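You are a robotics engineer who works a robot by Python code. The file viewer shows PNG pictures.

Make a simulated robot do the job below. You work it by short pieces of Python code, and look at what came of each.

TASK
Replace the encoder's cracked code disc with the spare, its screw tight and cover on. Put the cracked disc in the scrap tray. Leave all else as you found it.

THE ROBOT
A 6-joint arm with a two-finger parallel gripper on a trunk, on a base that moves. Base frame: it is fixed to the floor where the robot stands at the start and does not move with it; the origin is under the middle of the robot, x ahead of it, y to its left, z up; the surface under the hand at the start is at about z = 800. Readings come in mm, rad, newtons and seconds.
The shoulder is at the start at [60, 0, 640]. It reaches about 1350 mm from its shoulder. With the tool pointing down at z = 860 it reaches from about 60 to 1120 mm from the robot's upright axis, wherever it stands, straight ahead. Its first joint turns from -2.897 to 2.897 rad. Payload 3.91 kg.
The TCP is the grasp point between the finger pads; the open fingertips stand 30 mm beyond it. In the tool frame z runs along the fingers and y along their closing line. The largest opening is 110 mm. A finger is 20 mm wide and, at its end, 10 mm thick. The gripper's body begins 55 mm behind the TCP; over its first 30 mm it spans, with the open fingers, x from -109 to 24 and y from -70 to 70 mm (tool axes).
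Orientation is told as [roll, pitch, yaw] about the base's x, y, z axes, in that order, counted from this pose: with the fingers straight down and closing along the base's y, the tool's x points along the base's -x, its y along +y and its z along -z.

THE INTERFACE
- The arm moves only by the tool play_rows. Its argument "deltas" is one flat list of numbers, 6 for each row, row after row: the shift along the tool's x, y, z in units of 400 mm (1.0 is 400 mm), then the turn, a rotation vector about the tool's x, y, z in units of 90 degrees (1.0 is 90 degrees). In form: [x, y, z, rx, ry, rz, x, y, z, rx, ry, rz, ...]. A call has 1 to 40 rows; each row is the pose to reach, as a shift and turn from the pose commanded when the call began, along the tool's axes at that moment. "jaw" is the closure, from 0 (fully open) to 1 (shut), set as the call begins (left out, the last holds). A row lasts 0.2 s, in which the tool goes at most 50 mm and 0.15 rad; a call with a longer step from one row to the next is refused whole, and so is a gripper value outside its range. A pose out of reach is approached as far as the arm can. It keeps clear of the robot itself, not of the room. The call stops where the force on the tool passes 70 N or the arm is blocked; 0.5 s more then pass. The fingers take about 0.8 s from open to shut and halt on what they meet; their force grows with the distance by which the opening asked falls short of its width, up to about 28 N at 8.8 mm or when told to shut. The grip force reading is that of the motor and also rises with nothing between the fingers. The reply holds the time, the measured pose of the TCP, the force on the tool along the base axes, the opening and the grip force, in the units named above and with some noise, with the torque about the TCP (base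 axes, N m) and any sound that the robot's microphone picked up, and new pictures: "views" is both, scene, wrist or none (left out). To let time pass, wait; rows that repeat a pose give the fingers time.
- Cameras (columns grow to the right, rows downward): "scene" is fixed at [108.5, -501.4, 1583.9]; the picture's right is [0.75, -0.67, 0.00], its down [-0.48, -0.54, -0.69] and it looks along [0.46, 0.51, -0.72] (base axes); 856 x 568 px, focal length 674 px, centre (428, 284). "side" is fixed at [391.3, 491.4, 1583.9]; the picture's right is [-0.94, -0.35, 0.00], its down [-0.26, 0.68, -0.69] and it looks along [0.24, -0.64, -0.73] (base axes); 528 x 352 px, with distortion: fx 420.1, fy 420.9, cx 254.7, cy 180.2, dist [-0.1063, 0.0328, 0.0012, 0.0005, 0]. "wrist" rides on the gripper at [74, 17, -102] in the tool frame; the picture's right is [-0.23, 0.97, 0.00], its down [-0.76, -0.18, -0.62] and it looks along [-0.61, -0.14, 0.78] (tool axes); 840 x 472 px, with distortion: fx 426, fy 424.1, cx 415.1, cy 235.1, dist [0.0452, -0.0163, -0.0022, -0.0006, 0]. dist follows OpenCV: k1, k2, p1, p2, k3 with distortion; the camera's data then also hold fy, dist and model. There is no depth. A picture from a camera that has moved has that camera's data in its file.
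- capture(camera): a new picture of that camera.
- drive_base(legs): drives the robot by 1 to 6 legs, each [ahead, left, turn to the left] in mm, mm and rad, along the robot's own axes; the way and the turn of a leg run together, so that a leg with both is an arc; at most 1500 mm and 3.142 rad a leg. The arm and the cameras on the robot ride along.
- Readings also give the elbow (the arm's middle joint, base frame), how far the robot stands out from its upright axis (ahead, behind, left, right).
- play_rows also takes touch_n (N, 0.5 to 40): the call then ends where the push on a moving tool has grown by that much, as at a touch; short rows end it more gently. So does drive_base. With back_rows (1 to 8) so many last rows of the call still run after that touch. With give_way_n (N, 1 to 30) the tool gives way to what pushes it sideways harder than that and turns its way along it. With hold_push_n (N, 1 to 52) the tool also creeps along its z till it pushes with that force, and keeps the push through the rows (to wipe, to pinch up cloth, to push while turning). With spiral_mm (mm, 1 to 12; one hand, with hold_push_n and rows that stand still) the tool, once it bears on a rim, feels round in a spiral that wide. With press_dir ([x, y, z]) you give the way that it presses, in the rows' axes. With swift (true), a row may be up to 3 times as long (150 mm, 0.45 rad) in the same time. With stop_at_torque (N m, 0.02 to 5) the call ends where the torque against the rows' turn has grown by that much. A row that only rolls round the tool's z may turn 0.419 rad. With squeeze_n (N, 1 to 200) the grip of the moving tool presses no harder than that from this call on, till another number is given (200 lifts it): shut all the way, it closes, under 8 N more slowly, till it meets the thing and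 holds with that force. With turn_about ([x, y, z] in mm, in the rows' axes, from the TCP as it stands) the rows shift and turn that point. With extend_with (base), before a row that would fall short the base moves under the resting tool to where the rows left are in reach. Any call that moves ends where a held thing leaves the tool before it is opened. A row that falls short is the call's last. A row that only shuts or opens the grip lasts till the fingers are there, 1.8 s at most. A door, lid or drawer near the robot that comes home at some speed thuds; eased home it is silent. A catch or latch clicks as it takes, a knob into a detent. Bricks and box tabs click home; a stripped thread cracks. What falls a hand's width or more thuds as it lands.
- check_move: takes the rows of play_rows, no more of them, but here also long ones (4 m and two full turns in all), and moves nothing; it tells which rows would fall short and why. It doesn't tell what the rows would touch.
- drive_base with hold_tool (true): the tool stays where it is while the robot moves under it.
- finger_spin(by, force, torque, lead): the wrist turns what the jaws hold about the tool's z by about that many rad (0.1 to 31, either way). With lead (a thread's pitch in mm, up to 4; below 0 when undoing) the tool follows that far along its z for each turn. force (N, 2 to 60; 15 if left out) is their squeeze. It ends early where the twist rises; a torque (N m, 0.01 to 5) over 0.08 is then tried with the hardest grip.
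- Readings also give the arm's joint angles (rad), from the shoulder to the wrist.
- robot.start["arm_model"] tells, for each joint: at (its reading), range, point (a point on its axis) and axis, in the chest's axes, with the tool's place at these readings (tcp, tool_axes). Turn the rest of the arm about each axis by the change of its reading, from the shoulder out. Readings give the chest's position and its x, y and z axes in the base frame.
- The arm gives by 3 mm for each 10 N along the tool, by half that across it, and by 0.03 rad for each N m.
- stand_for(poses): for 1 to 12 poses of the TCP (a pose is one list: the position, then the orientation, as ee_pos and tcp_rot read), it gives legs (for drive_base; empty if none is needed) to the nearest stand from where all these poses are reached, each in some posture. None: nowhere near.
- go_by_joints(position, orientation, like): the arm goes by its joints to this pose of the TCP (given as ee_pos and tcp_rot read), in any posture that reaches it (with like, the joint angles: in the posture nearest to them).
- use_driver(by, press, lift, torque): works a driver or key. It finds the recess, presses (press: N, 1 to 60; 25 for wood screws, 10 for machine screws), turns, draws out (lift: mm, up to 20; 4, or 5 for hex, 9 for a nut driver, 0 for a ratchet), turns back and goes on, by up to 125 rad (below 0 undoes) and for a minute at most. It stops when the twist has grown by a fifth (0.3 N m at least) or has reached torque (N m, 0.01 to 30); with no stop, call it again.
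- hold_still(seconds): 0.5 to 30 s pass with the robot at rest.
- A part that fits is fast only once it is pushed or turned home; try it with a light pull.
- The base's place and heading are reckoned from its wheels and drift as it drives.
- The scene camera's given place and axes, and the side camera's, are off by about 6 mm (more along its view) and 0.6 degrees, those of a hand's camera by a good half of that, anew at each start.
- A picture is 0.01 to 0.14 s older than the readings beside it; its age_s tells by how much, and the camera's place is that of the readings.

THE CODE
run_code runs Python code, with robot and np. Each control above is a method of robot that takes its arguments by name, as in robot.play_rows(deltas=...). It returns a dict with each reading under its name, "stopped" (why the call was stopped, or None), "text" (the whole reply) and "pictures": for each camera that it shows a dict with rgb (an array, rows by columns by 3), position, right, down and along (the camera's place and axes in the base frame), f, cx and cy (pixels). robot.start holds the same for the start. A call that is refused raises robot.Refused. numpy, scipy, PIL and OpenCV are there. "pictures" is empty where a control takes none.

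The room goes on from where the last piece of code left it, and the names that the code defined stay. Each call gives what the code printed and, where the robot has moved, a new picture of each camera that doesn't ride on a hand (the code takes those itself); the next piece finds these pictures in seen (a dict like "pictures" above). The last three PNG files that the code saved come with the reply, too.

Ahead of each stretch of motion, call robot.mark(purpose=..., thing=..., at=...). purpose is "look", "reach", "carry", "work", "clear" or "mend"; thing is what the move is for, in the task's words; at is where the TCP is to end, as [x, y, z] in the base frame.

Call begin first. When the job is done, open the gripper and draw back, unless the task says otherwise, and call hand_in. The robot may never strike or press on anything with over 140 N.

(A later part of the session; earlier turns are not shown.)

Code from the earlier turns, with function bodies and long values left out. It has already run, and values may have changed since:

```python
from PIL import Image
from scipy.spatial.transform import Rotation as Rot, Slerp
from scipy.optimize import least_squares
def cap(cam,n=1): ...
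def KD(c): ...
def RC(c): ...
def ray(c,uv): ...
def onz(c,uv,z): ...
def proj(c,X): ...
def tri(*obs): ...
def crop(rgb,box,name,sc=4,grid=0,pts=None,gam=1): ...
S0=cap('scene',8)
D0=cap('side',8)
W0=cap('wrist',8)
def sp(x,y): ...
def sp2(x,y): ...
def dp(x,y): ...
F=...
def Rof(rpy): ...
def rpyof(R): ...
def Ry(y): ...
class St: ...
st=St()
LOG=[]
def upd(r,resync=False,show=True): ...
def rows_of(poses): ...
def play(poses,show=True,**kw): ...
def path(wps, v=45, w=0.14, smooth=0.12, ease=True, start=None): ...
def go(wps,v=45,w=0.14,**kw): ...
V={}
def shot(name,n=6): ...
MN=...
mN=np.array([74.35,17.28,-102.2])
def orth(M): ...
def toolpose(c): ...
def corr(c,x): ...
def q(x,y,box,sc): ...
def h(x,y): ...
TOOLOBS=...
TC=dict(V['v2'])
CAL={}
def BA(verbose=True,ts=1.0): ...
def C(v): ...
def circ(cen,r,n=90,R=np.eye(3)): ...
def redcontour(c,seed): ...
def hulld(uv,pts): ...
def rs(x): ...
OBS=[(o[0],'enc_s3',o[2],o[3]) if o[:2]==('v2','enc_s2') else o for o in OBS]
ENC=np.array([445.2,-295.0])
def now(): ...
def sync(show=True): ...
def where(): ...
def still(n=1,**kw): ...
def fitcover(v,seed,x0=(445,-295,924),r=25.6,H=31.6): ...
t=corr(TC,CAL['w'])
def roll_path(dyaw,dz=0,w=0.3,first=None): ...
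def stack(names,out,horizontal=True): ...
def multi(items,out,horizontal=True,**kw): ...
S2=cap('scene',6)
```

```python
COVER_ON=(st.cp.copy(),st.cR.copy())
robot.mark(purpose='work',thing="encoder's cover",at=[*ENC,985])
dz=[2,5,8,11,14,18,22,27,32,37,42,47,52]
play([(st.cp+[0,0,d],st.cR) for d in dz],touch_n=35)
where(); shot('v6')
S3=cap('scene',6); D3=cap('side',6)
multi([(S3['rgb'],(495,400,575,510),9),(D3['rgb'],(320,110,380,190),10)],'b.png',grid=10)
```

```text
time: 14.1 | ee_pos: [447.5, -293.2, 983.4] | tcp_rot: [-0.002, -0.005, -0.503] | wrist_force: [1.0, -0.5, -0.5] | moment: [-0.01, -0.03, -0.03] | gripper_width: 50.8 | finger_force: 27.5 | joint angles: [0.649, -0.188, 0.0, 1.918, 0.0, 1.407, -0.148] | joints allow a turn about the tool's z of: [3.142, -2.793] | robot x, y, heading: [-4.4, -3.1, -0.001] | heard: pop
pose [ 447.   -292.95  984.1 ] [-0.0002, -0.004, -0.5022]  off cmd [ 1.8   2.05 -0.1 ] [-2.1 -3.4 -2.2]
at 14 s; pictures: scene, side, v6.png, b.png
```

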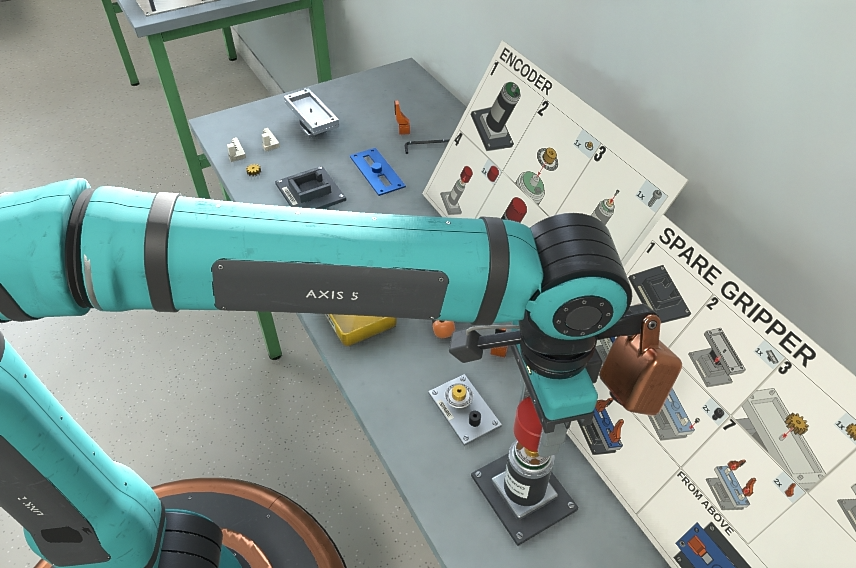

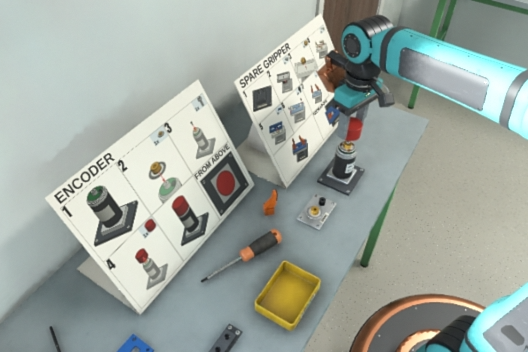

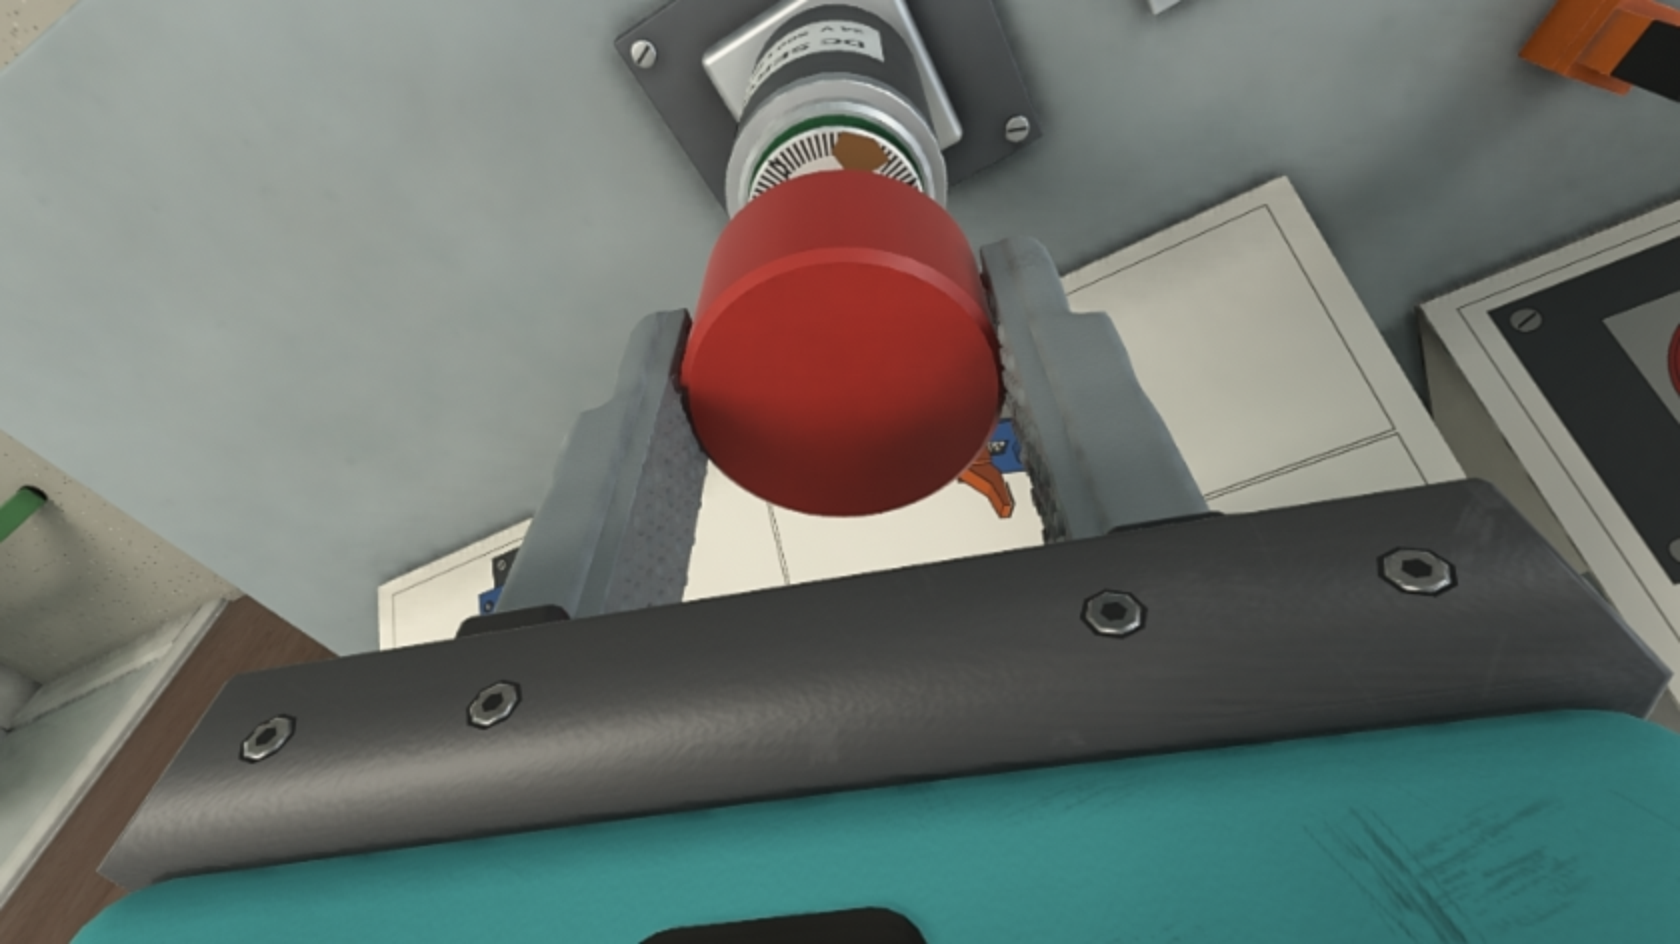

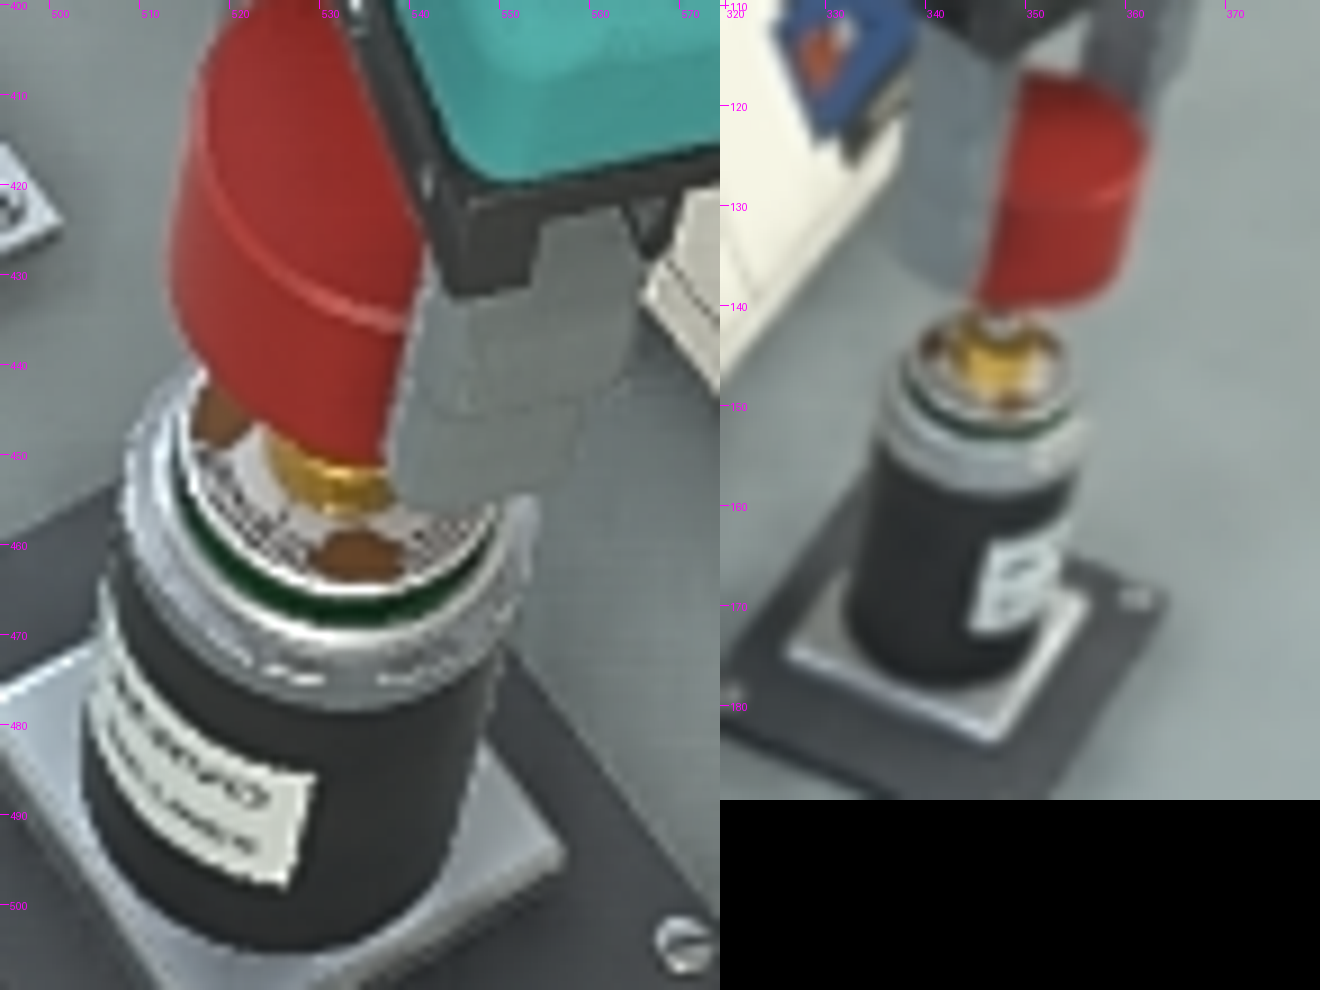

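```python
COV=np.array([428.,-45.])
robot.mark(purpose='carry',thing="encoder's cover",at=[*COV,839])
go([([440,-200,980],Ry(-.3)),([*COV,900],Ry(0.2)),([*COV,848],Ry(0.2))]); where(); shot('v7')
r=play([(st.cp+[0,0,-d],st.cR) for d in (2.5,5,6.5,8,9.5,11,12.5,14)],touch_n=2.5)
where(); shot('v8')
```

```text
time: 16.3 | ee_pos: [428.1, -42.7, 846.5] | tcp_rot: [-0.004, -0.004, 0.194] | wrist_force: [0.2, 0.3, 0.1] | moment: [0.01, 0.01, -0.01] | gripper_width: 50.8 | finger_force: 27.6 | joint angles: [0.112, -0.346, 0.0, 2.299, -0.002, 1.182, -0.305] | joints allow a turn about the tool's z of: [3.316, -2.618] | robot x, y, heading: [-4.4, -3.1, -0.001]
pose [427.82 -42.06 846.68] [-0.0036, -0.0056, 0.1942]  off cmd [-0.18  2.94 -1.32] [-2.5 -6.2 -5.8]
time: 18.4 | ee_pos: [429.6, -42.7, 838.3] | tcp_rot: [-0.003, -0.005, 0.203] | wrist_force: [-0.3, 0.3, -0.6] | moment: [0.0, -0.01, 0.0] | gripper_width: 50.8 | finger_force: 27.6 | joint angles: [0.113, -0.337, 0.0, 2.307, -0.002, 1.164, -0.316] | joints allow a turn about the tool's z of: [3.316, -2.618] | robot x, y, heading: [-4.4, -3.1, -0.001] | stopped in row 8: the force on the tool changed by as much as was asked; the commanded pose now lies on the row's line, as far along as the tool got
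pose [430.11 -43.87 838.21] [-0.0032, -0.0034, 0.2018]  off cmd [ 0.51 -1.17 -0.09] [-0.5  1.5 -1.2]
at 18 s; pictures: scene, side, v7.png, v8.png
```

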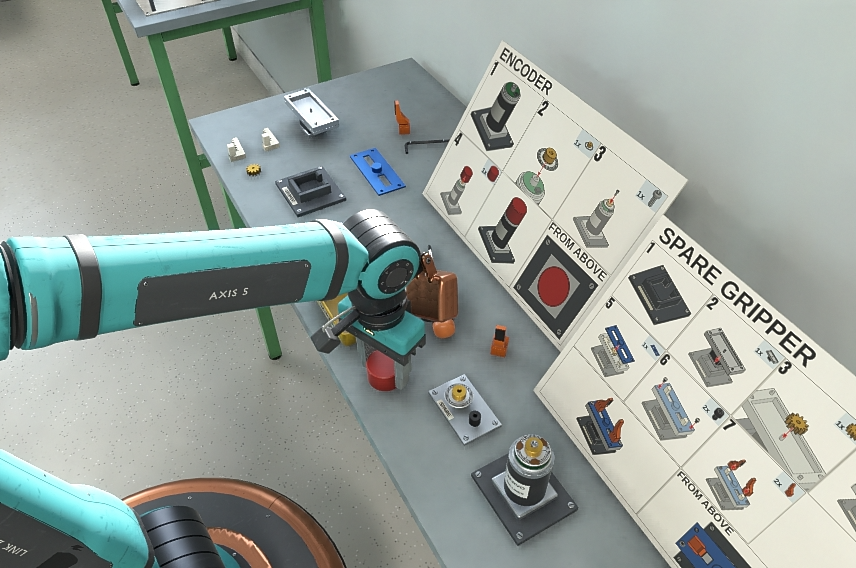

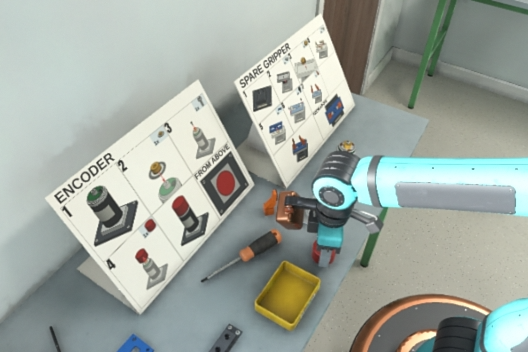

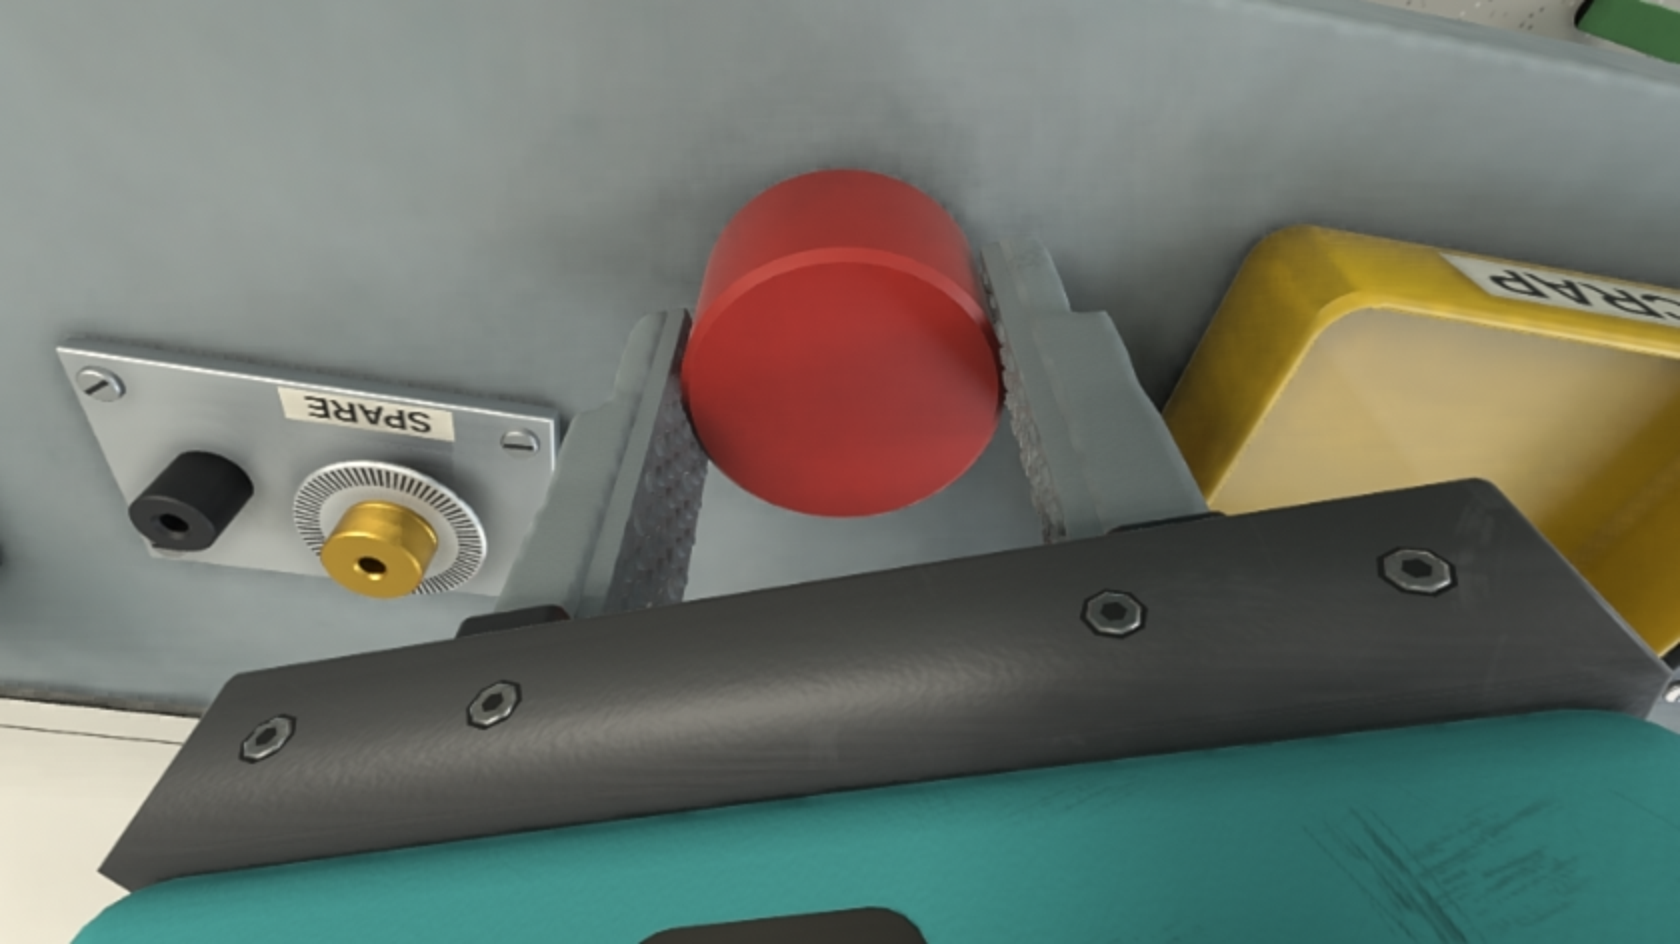

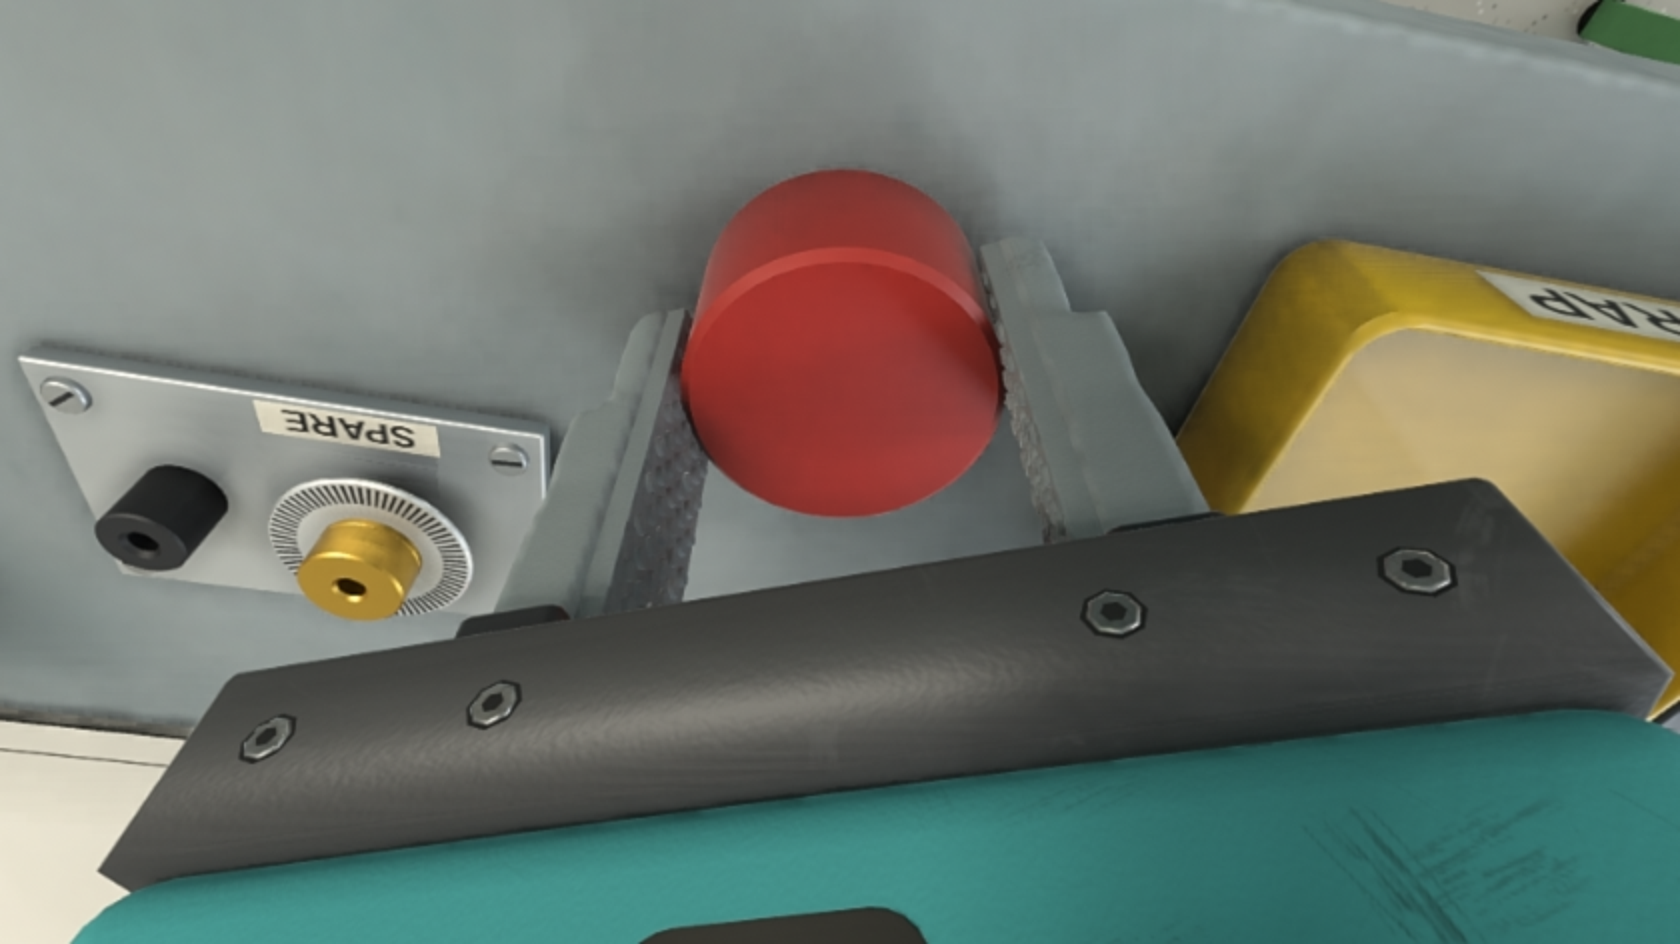

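```python
st.cp=np.array([*COV,838.6]); st.cR=Ry(0.2)
def add(v,s=.4,**kw):
    for k,xy in kw.items(): OBS.append((v,k,h(*xy),s))
add('v5',enc_s2=(612,111),enc_s4=(1053,187),sp_s4=(1239.5,14.5),spc4=(1219,52))
add('v6',enc_s2=(643,53.5),enc_s4=(1017,128.5),spc4=(1155,14))
add('v7',sp_s4=(97.5,386.5),spc4=(56,348),sp_s1=(518,444),spc1=(553,421),hub=(371.5,567),post=(172,523))
add('v8',sp_s4=(62.5,397),spc4=(19,357),sp_s1=(508,461),spc1=(544,435),hub=(350.5,588.5),post=(141,542))
PZ={}
def BA(verbose=True,ts=0.7):
    names=sorted({o[1] for o in OBS if sum(p[1]==o[1] for p in OBS)>1})
    X0=np.array([tri(*[(V[o[0]],o[2]) for o in OBS if o[1]==n])[0] for n in names])
    use=[o for o in OBS if o[1] in names]; vs=sorted({o[0] for o in use}); ws=[v for v in vs if v[0] not in 'SD']; n3=18+3*len(names)
    def cams(x):
        o={}
        for v in vs:
            if v[0]=='S': o[v]=corr(V[v],x[6:12])
            elif v[0]=='D': o[v]=corr(V[v],x[12:18])
            else: i=n3+6*ws.index(v); o[v]=wcam(*adj(v,x[i:i+6]),x[:6])
        return o
    def res(x):
        cm=cams(x); X=x[18:n3].reshape(-1,3); r=[]
        for v,n,uv,s in use: r+=list((proj(cm[v],X[names.index(n)])[0]-uv)/s)
        t=corr(TC,x[:6])
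        for Xp,uv in TOOLOBS: r+=list((proj(t,Xp)[0]-uv)/ts)
        r+=list(x[:18]/np.array([3,3,4,.006,.006,.006]+[6,6,9,.01,.01,.01]*2))
        r+=list(x[n3:]/np.tile([.8,.8,.6,.002,.002,.002],len(ws)))
        return np.array(r)
    s=least_squares(res,np.r_[np.zeros(18),X0.ravel(),np.zeros(6*len(ws))],x_scale='jac',loss='soft_l1',f_scale=2)
    sd=np.sqrt(np.diag(np.linalg.inv(s.jac.T@s.jac)))
    CAL.update(w=s.x[:6],S=s.x[6:12],D=s.x[12:18],X=dict(zip(names,s.x[18:n3].reshape(-1,3))))
    for i,v in enumerate(ws): PZ[v]=s.x[n3+6*i:n3+6*i+6]
    if verbose:
        print('cost',s.cost,len(s.fun)-len(s.x)); print('w',s.x[:3],s.x[3:6]*1e3,sd[:3],sd[3:6]*1e3)
        for i,n in enumerate(names): print(n,CAL['X'][n].round(2),sd[18+3*i:21+3*i].round(2))
        for v in ws:
            p,R=adj(v,PZ[v]); print(v,PZ[v][:3].round(2),(PZ[v][3:]*1e3).round(1),'true-cmd',(p-V[v].get('cp',p)).round(2))
        for i,o in enumerate(use):
            if np.abs(s.fun[2*i:2*i+2]).max()>2.5: print('big',o[:2],s.fun[2*i:2*i+2]*o[3])
        print('tool',s.fun[2*len(use):2*len(use)+2*len(TOOLOBS)]*ts)
def adj(v,e):
    if 'tp' not in V[v]: V[v]['tp']=toolpose(V[v])
    p,R=V[v]['tp']; return p+e[:3],Rot.from_rotvec(e[3:]).as_matrix()@R
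def wcam(p,R,w=None):
    d={k:TC[k] for k in('f','fy','cx','cy','dist')}; M=MN@R.T; d.update(position=p+R@mN,right=M[0],down=M[1],along=M[2]); return corr(d,CAL['w'] if w is None else w)
def C(v): return corr(V[v],CAL[v[0]]) if v[0] in 'SD' else wcam(*adj(v,PZ.get(v,np.zeros(6))))
V['v8']['cp']=st.cp.copy()
BA()
S4=cap('scene',8); V['S4']=S4
multi([(S4['rgb'],(500,425,565,485),14)],'a.png',grid=10)
multi([(S0['rgb'],(415,238,470,345),11),(D0['rgb'],(195,222,290,290),9)],'b.png',grid=10)
```

```text
cost 1027.381560023611 84
w [-4.336  6.5   -0.825] [ 24.487  16.948 -12.938] [0.619 0.804 0.483] [4.999 3.605 3.777]
enc_s1 [ 420.92 -242.31  800.34] [0.79 0.63 1.58]
enc_s2 [ 358.26 -317.08  836.01] [1.31 1.18 2.8 ]
enc_s3 [ 478.46 -348.08  797.84] [1.01 0.93 1.94]
enc_s4 [ 453.76 -252.18  798.38] [1.13 0.73 1.93]
hole [546.78 -36.77 829.4 ] [1.38 1.28 2.  ]
hub [ 481.03 -142.25  822.06] [0.63 0.6  0.9 ]
post [ 473.   -182.31  816.55] [0.67 0.63 0.99]
sp_s1 [ 463.44 -112.83  802.94] [0.63 0.53 0.99]
sp_s2 [ 508.69 -121.84  802.24] [0.69 0.7  1.41]
sp_s3 [ 492.45 -202.42  799.83] [0.74 0.75 1.37]
sp_s4 [ 448.05 -193.32  802.56] [0.66 0.56 1.05]
spc1 [ 458.34 -104.89  801.27] [0.64 0.52 1.01]
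spc4 [ 440.53 -198.36  800.95] [0.67 0.55 1.06]
tip [660.53 117.52 805.57] [2.61 2.3  3.57]
v1 [ 0.01 -3.38  0.14] [-3.9  0.9 -0.8] true-cmd [-2.32 -4.85  1.87]
v2 [0.76 0.61 0.03] [ 0.5 -0.8 -1.2] true-cmd [-0.75 -2.    1.57]
v3 [ 2.97 -0.91 -0.1 ] [-0.7 -1.2  0.1] true-cmd [ 3.59  0.84 -0.17]
v5 [-39.27   2.04   0.63] [ 1.5  2.1 11. ] true-cmd [-38.84   3.62  -0.17]
v6 [-39.     1.67  -1.33] [-0.2  2.3  2.6] true-cmd [-37.19   3.72  -1.42]
v7 [ 0.81 -0.73  0.32] [ 0.1 -0.8  0.1] true-cmd [ 0.63  2.21 -1.  ]
v8 [ 0.53 -0.13 -0.11] [ 0.3 -0.1  0.3] true-cmd [ 2.64  0.99 -0.49]
big ('D', 'enc_s1') [-1.364  0.523]
big ('S', 'enc_s2') [-31.388   1.47 ]
big ('D', 'enc_s2') [16.65  -1.253]
big ('S', 'sp_s4') [ 1.397 -1.727]
big ('D', 'enc_s4') [13.781  6.993]
big ('v1', 'sp_s4') [0.042 1.271]
big ('v1', 'hub') [ 0.086 -0.829]
big ('v1', 'spc4') [0.704 0.828]
big ('v1', 'enc_s4') [-42.432  -0.956]
big ('v5', 'sp_s4') [6.659 0.216]
big ('v5', 'spc4') [ -0.896 -24.418]
big ('v6', 'spc4') [ -1.308 -22.533]
tool [ 0.006  1.257 -0.458  2.246  0.412 -1.73   0.061 -0.287]
at 18 s; pictures: a.png, b.png
```

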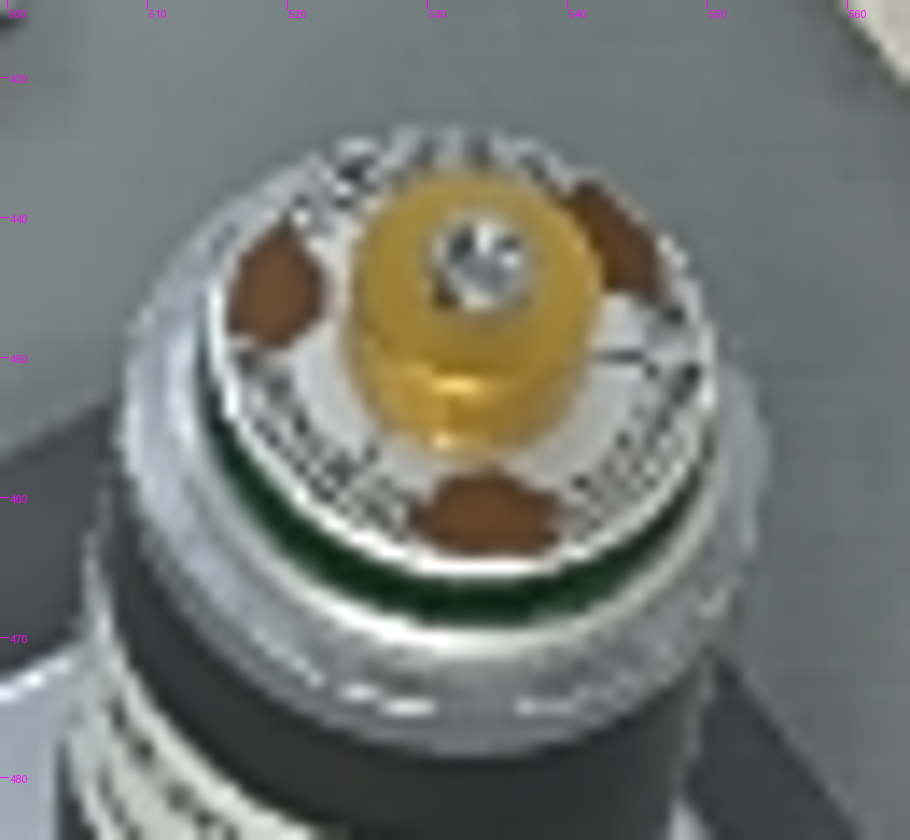

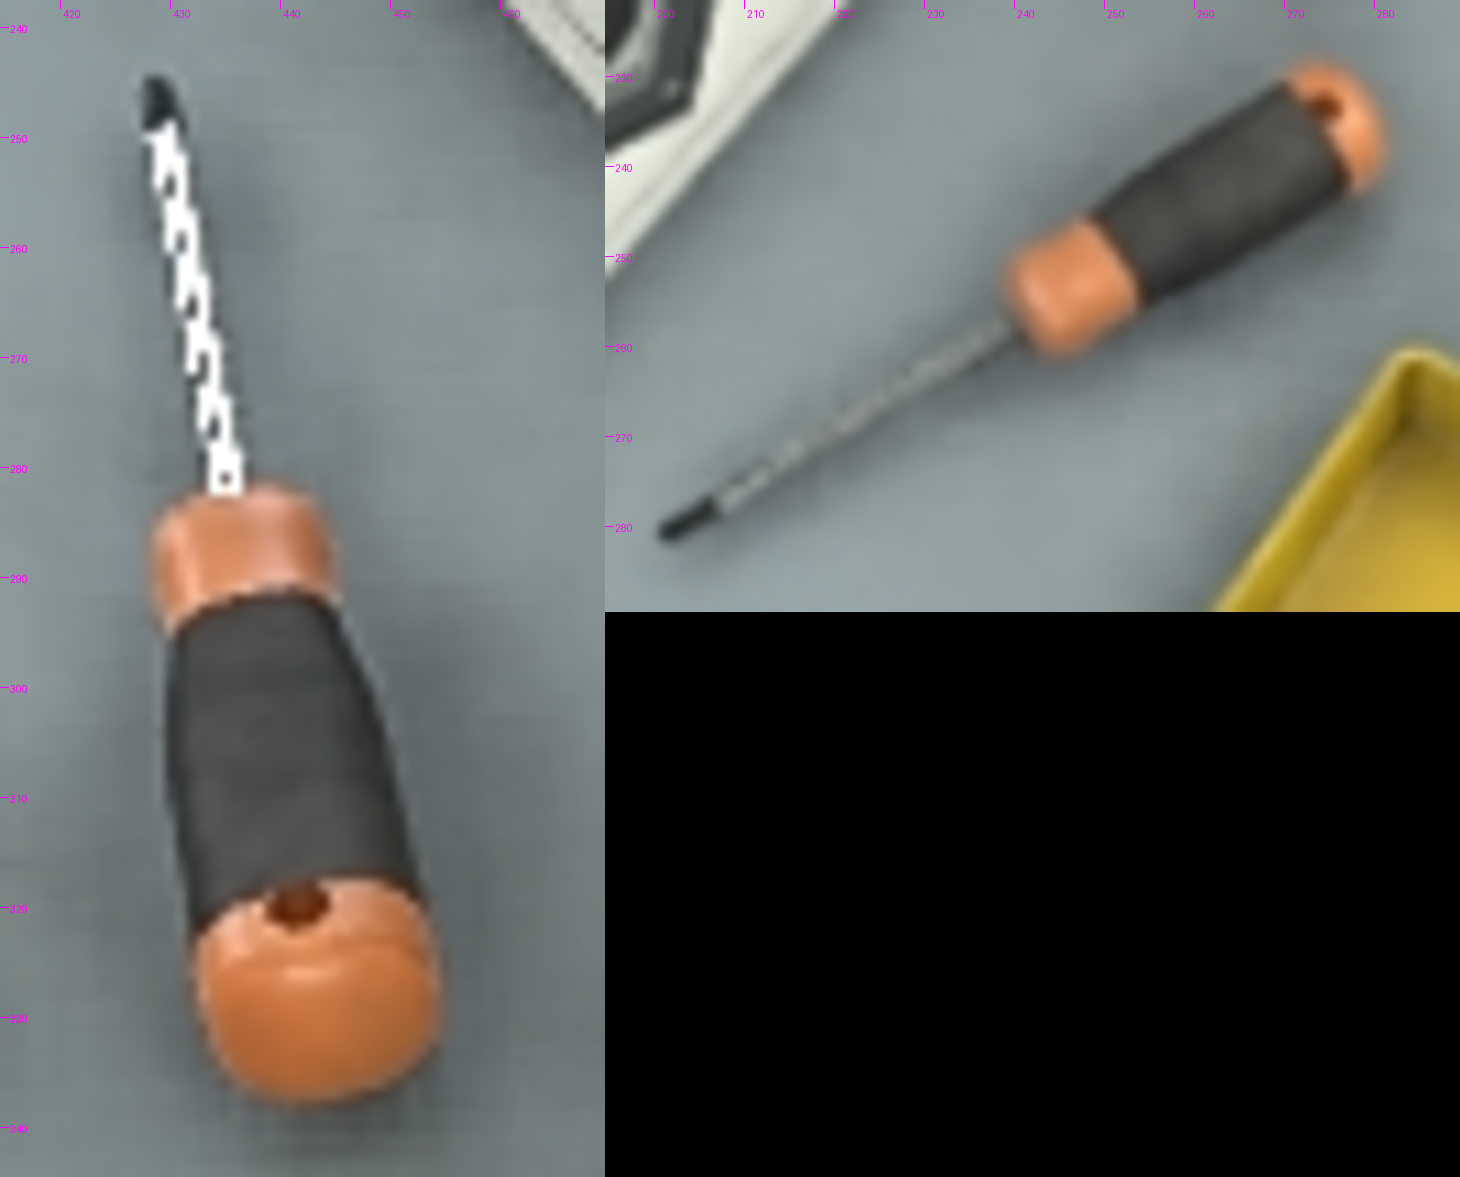

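```python
ren={'enc_s2':'enc_s3','sp_s4':'sp_s3','spc4':'spc3'}
OBS=[(o[0],ren.get(o[1],o[1]),o[2],o[3]) if o[0] in('v5','v6') else o for o in OBS]
BA()
X=CAL['X']; print((X['enc_s1']+X['enc_s3'])/2,(X['enc_s2']+X['enc_s4'])/2)
cS,cD=C('S'),C('D')
for z in (915,917,919,921): print(z,onz(cS,(533.9,442.6),z))
print('jaw',tri((cS,F['jawtop'][0]),(cD,F['jawtop'][1]),(C('v1'),h(915,160))))
print('jaw base',[onz(C('v1'),h(*u),800).round() for u in((935,30),(972,85),(892,68))])
```

```text
cost 1082.0830199464338 83
w [-2.622 -5.272 -2.709] [-51.331   3.129  11.929] [0.563 1.26  0.538] [7.988 3.304 2.972]
enc_s1 [ 412.88 -243.55  803.24] [1.04 0.81 1.71]
enc_s2 [ 388.06 -332.24  805.87] [1.96 1.46 3.23]
enc_s3 [ 430.12 -390.31  654.27] [ 1.75  3.51 12.75]
enc_s4 [ 492.94 -255.97  819.77] [0.82 0.85 1.94]
hole [548.51 -45.17 827.45] [1.61 1.55 2.45]
hub [ 477.49 -146.93  823.12] [0.76 0.74 0.97]
post [ 467.68 -186.97  817.6 ] [0.8  0.78 1.  ]
sp_s1 [ 461.3  -116.08  802.92] [0.79 0.69 1.08]
sp_s2 [ 506.14 -127.17  801.11] [0.83 0.87 1.52]
sp_s3 [ 489.47 -202.89  812.02] [0.85 0.74 1.48]
sp_s4 [ 442.19 -196.1   802.94] [0.8  0.75 1.01]
spc1 [ 456.46 -107.84  800.83] [0.8  0.69 1.11]
spc3 [ 494.5  -209.82  812.03] [0.83 0.75 1.54]
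spc4 [ 434.02 -200.55  800.91] [0.82 0.75 1.02]
tip [669.21 105.76 797.39] [3.23 2.94 4.72]
v1 [ 0.5  -0.55  0.  ] [27.9 -0.3 -8.3] true-cmd [-1.82 -2.02  1.74]
v2 [2.67 2.53 0.93] [-11.7   1.4 -22.6] true-cmd [ 1.16 -0.08  2.47]
v3 [ 0.34 -1.38 -1.39] [ 1.5 -0.6 -0.8] true-cmd [ 0.95  0.38 -1.45]
v5 [ 0.75  1.14 -1.21] [  1.3 -27.4  39.8] true-cmd [ 1.18  2.72 -2.  ]
v6 [-0.38  2.34 -0.35] [-1.8 -2.8 47.1] true-cmd [ 1.42  4.39 -0.45]
v7 [-2.54 -1.6   0.88] [-1.7  0.3 -1.6] true-cmd [-2.72  1.35 -0.43]
v8 [-2.24 -1.04  0.52] [-2.1  1.2 -1. ] true-cmd [-0.13  0.08  0.13]
big ('S', 'sp_s3') [-0.152 -8.646]
big ('S', 'sp_s4') [ 1.522 -1.035]
big ('S', 'enc_s3') [-2.163 82.513]
big ('D', 'enc_s4') [-2.103 -1.944]
big ('v1', 'hub') [0.045 1.005]
big ('v1', 'spc4') [-0.019 -1.509]
big ('v1', 'enc_s3') [-14.71  -49.726]
big ('v2', 'enc_s3') [3.898 1.175]
big ('v3', 'enc_s1') [0.105 1.272]
big ('v5', 'enc_s3') [2.689 0.291]
big ('v6', 'enc_s3') [ 0.131 11.942]
big ('v6', 'enc_s4') [ 0.004 -1.07 ]
tool [-0.889  0.111 -0.612 -0.698  0.24   1.972  1.844  0.414]
[ 421.497 -316.931  728.757] [ 440.501 -294.103  812.823]
915 [ 443.568 -300.985  915.   ]
917 [ 442.629 -301.603  917.   ]
919 [ 441.689 -302.221  919.   ]
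921 [ 440.75  -302.839  921.   ]
jaw (array([ 574.562, -135.671,  866.985]), [1.85, 3.25, 4.3])
jaw base [array([ 589., -109.,  800.]), array([ 601., -132.,  800.]), array([ 570., -119.,  800.])]
at 18 s; pictures: none, as the robot has not moved
```

```python
LM=dict(enc_s1=(417.4,-243,806.5),enc_s2=(398.7,-331,806.5),enc_s3=(472.8,-346.7,806.5),enc_s4=(491,-260,806.5),hub=(477.9,-143.7,823),post=(469.1,-183.6,818),sp_s1=(461,-113.6,803),sp_s2=(505.8,-123.6,803),sp_s3=(488.5,-203.4,803),sp_s4=(443.6,-193.8,803))
CAL['w']=np.array([-1.888,1.909,-0.827,-.0049,.0006,-.0024]); PZ.clear(); CAL['S']=np.array([-1.311,3.209,-6.38,-.007,-.003,.001]);CAL['D']=np.array([.379,1.139,-4.525,-.001,.003,.001])
for o in OBS:
    if o[1].startswith('enc') or o[0] in('v5','v6'): print(o[0],o[1],onz(C(o[0]),o[2],806.5 if o[1][0]=='e' else 802.5).round(1))
```

```text
S enc_s1 [ 417.2 -242.7  806.5]
D enc_s1 [ 416.4 -241.9  806.5]
S enc_s2 [ 398.7 -330.9  806.5]
D enc_s2 [ 398.3 -331.1  806.5]
S enc_s3 [ 472.9 -346.5  806.5]
D enc_s4 [ 490.3 -257.6  806.5]
v1 enc_s4 [ 492.3 -259.4  806.5]
v1 enc_s3 [ 473.  -347.1  806.5]
v2 enc_s1 [ 417.5 -243.2  806.5]
v2 enc_s3 [ 472.7 -346.8  806.5]
v3 enc_s1 [ 417.9 -241.8  806.5]
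v3 enc_s3 [ 472.9 -344.8  806.5]
v5 enc_s3 [ 399.9 -330.   806.5]
v5 enc_s4 [ 492.4 -257.8  806.5]
v5 sp_s3 [ 489.1 -202.2  802.5]
v5 spc3 [ 493.5 -209.6  802.5]
v6 enc_s3 [ 400.7 -330.   806.5]
v6 enc_s4 [ 493.8 -258.1  806.5]
v6 spc3 [ 495.3 -209.8  802.5]
at 18 s; pictures: none, as the robot has not moved
```

```python
OBS=[(o[0],'enc_s2',o[2],o[3]) if o[0] in('v5','v6') and o[1]=='enc_s3' else o for o in OBS]
BA()
X=CAL['X']; print((X['enc_s1']+X['enc_s3'])/2,(X['enc_s2']+X['enc_s4'])/2)
cS,cD=C('S'),C('D')
for z in (911,913,915,917,919): print(z,onz(cS,(533.9,442.6),z))
print('jaw',tri((cS,F['jawtop'][0]),(cD,F['jawtop'][1]),(C('v1'),h(915,160))))
print('jaw base',[onz(C('v1'),h(*u),800).round() for u in((935,30),(972,85),(892,68))])
```

```text
cost 17.583241813690442 83
w [-1.621  2.346 -0.934] [-2.078 -1.357 -1.787] [0.485 0.445 0.442] [2.757 2.709 2.142]
enc_s1 [ 418.29 -241.69  806.83] [0.52 0.51 1.18]
enc_s2 [ 399.77 -329.55  808.01] [0.54 0.67 1.63]
enc_s3 [ 473.42 -344.93  807.51] [0.54 0.67 1.32]
enc_s4 [ 492.69 -258.07  806.81] [0.52 0.51 1.09]
hole [542.65 -38.89 827.92] [1.16 1.11 1.75]
hub [ 478.54 -142.84  823.05] [0.46 0.46 0.73]
post [ 469.65 -182.72  817.84] [0.44 0.49 0.79]
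sp_s1 [ 461.62 -112.98  803.64] [0.49 0.44 0.79]
sp_s2 [ 506.41 -122.87  802.28] [0.54 0.56 1.19]
sp_s3 [ 489.25 -202.49  803.34] [0.49 0.48 0.91]
sp_s4 [ 444.46 -192.68  804.  ] [0.41 0.46 0.8 ]
spc1 [ 456.64 -104.87  801.93] [0.5  0.44 0.81]
spc3 [ 494.35 -209.83  802.29] [0.5  0.49 0.97]
spc4 [ 436.56 -197.5   802.12] [0.42 0.46 0.81]
tip [653.71 114.2  800.98] [1.95 1.79 2.91]
v1 [ 0.47 -0.18 -0.21] [-0.2 -0.8  0.1] true-cmd [-1.85 -1.65  1.52]
v2 [-0.    1.05 -0.31] [1.2 0.  0.6] true-cmd [-1.51 -1.57  1.23]
v3 [ 0.17 -0.26  0.52] [-0.  -0.1 -0. ] true-cmd [0.79 1.49 0.45]
v5 [ 0.33 -0.27  0.31] [ 0.1 -0.6 -1.5] true-cmd [ 0.76  1.3  -0.48]
v6 [-0.32 -0.14 -0.2 ] [-0.4  0.6  0.9] true-cmd [ 1.48  1.91 -0.3 ]
v7 [-0.24 -0.27  0.14] [ 0.2 -0.3 -0.5] true-cmd [-0.41  2.67 -1.17]
v8 [-0.34  0.22 -0.21] [ 0.1  0.5 -0.1] true-cmd [ 1.78  1.35 -0.6 ]
tool [-0.317 -0.433  0.106  0.427 -0.233 -0.096  0.667  0.298]
[ 445.853 -293.313  807.171] [ 446.232 -293.811  807.41 ]
911 [ 450.177 -291.737  911.   ]
913 [ 449.152 -292.366  913.   ]
915 [ 448.128 -292.996  915.   ]
917 [ 447.103 -293.625  917.   ]
919 [ 446.078 -294.254  919.   ]
jaw (array([ 572.835, -126.796,  869.1  ]), [1.57, 1.67, 0.44])
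jaw base [array([ 588., -104.,  800.]), array([ 601., -127.,  800.]), array([ 570., -114.,  800.])]
at 18 s; pictures: none, as the robot has not moved
```

```python
ENC=np.array([446.0,-293.5])
AM=robot.start['arm_model']; CH=np.array(robot.start['chest position']); CA=np.array(robot.start['chest axes']).T
def fk(q,links=False):
    R=np.eye(3);t=np.zeros(3);pts=[]
    for i in range(7):
        a=np.array(AM['axis'][i]);p=np.array(AM['point'][i]); pts.append(CH+CA@(R@p+t))
        if np.linalg.norm(a)<.5: continue
        Ri=Rot.from_rotvec(a/np.linalg.norm(a)*(q[i]-AM['at'][i])).as_matrix(); t=t+R@(p-Ri@p); R=R@Ri
    o=(CH+CA@(R@np.array(AM['tcp'])+t),CA@R@np.array(AM['tool_axes']).T)
    return o+(pts,) if links else o
def ik(p,R,q0):
    def f(q):
        a,b=fk(q); return np.r_[a-p,300*Rot.from_matrix(b@R.T).as_rotvec(),q[2]]
    return least_squares(f,q0).x
def Rslant(psi,tilt): return Rot.from_euler('z',psi).as_matrix()@Rof([0,-tilt,0])   # fingers lean toward azimuth psi
PSI=np.arctan2(114.2+38.9,653.7-542.65); TH=np.deg2rad(52); dh=np.array([np.cos(PSI),np.sin(PSI),0]); print(PSI)
Rg=Rslant(PSI,np.pi/2-TH); G=np.array([542.65,-38.9,814])+32*dh; pg=G-Rg[:,2]*23.5
print(Rg[:,2],G,pg)
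q=ik(pg,Rg,np.array(st.r['joint angles'])); print('grip',q)
for a in np.linspace(0,1,6)[1:]:
    R=Rslant(PSI,np.pi/2-TH-a*np.pi/2); q=ik(pg+(np.array([*ENC,1075])-R[:,2]*23.5-pg)*a,R,q); print(q)
for da in np.arange(-20,221,20):
    R=Rslant(PSI+np.deg2rad(da),-TH); q=ik(np.array([*ENC,1073])-R[:,2]*23.5,R,q); print(da,q)
def play(poses,show=True,**kw):
    p0,_=now(); off=p0-st.cp; a=(st.cp.copy(),st.cR.copy())
    r=robot.play_rows(deltas=rows_of(poses),**kw)
    st.r=r; st.p=np.array(r['ee_pos'],float); st.R=Rof(r['tcp_rot']); LOG.append({k:v for k,v in r.items() if k!='pictures'})
    st.cp=np.array(poses[-1][0],float); st.cR=poses[-1][1].copy()
    if r['stopped']:
        p,R=now(); al=[a]+list(poses); best=None
        for (p1,R1),(p2,R2) in zip(al,al[1:]):
            rv=Rot.from_matrix(R1.T@R2).as_rotvec()
            for s in np.linspace(0,1,21):
                pp=np.array(p1)+(np.array(p2)-p1)*s; RR=R1@Rot.from_rotvec(rv*s).as_matrix()
                e=np.sum((pp-(p-off))**2)+(150*Rot.from_matrix(RR.T@R).magnitude())**2
                if best is None or e<best[0]: best=(e,pp,RR)
        st.cp,st.cR=best[1],best[2]
    if show: tell(r)
    return r
def tell(r): print(' | '.join(l for l in r['text'].split('\n') if not l.startswith(('elbow','stands out','chest','robot x'))))
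COVER_DOWN=now()
robot.mark(purpose='clear',thing="encoder's cover",at=[*COV,880])
still(1,jaw=1-64/110)
robot.mark(purpose='reach',thing="screwdriver",at=[float(x) for x in pg])
go([([*COV,880],Ry(.2)),([470,-42,915],Rslant(.5,.15)),(pg+[0,0,55],Rg)]); where(); shot('v9')
```

```text
0.9432634021951717
[ 0.361  0.498 -0.788] [561.439 -12.997 814.   ] [552.944 -24.708 832.518]
grip [ 0.293 -0.175 -0.     2.276  0.789  0.96  -1.679]
[ 0.306 -0.208  0.     2.142  0.369  1.122 -1.397]
[ 0.299 -0.205  0.     2.017  0.034  1.319 -1.251]
[ 0.286 -0.185  0.     1.916 -0.263  1.508 -1.2  ]
[ 0.279 -0.159 -0.     1.851 -0.556  1.661 -1.214]
[ 0.291 -0.137 -0.     1.824 -0.859  1.76  -1.268]
-20 [ 0.344 -0.044 -0.     1.735 -0.761  1.969 -1.053]
0 [ 0.291 -0.137 -0.     1.827 -0.858  1.757 -1.265]
20 [ 0.268 -0.242 -0.     1.919 -0.91   1.513 -1.48 ]
40 [ 0.295 -0.348  0.     2.001 -0.895  1.234 -1.735]
60 [ 0.39  -0.44   0.     2.062 -0.748  0.926 -2.102]
80 [ 0.56  -0.494 -0.     2.093 -0.309  0.672 -2.746]
100 [ 0.762 -0.49   0.     2.091  0.385  0.693 -3.638]
120 [ 0.924 -0.43   0.     2.056  0.778  0.964 -4.236]
140 [ 1.01  -0.335  0.     1.992  0.902  1.27  -4.583]
160 [ 1.029 -0.229  0.     1.908  0.906  1.545 -4.83 ]
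180 [ 1.002 -0.125  0.     1.816  0.849  1.785 -5.044]
200 [ 0.945 -0.034  0.     1.725  0.746  1.993 -5.257]
220 [ 0.87   0.039  0.     1.645  0.597  2.168 -5.496]
time: 18.9 | ee_pos: [429.7, -43.2, 837.4] | tcp_rot: [-0.003, -0.005, 0.203] | wrist_force: [0.3, 0.3, 0.4] | mean force: [-0.29, 0.0, 0.09] | moment: [-0.01, 0.02, 0.01] | gripper_width: 63.7 | finger_force: 0.1 | joint angles: [0.113, -0.337, 0.0, 2.309, -0.002, 1.164, -0.316] | joints allow a turn about the tool's z of: [3.316, -2.618]
time: 21.5 | ee_pos: [555.6, -21.9, 885.8] | tcp_rot: [-0.008, -0.665, 0.948] | wrist_force: [0.1, -1.1, 0.4] | moment: [0.0, 0.0, 0.01] | gripper_width: 63.7 | finger_force: 0.0 | joint angles: [0.288, -0.218, 0.0, 2.204, 0.738, 1.035, -1.585] | joints allow a turn about the tool's z of: [4.538, -1.396]
pose [554.78 -22.44 886.52] [-0.0086, -0.6621, 0.9476]  off cmd [ 1.84  2.27 -1.  ] [-4.9 -4.8 -0.9]
at 21 s; pictures: scene, side, v9.png
```

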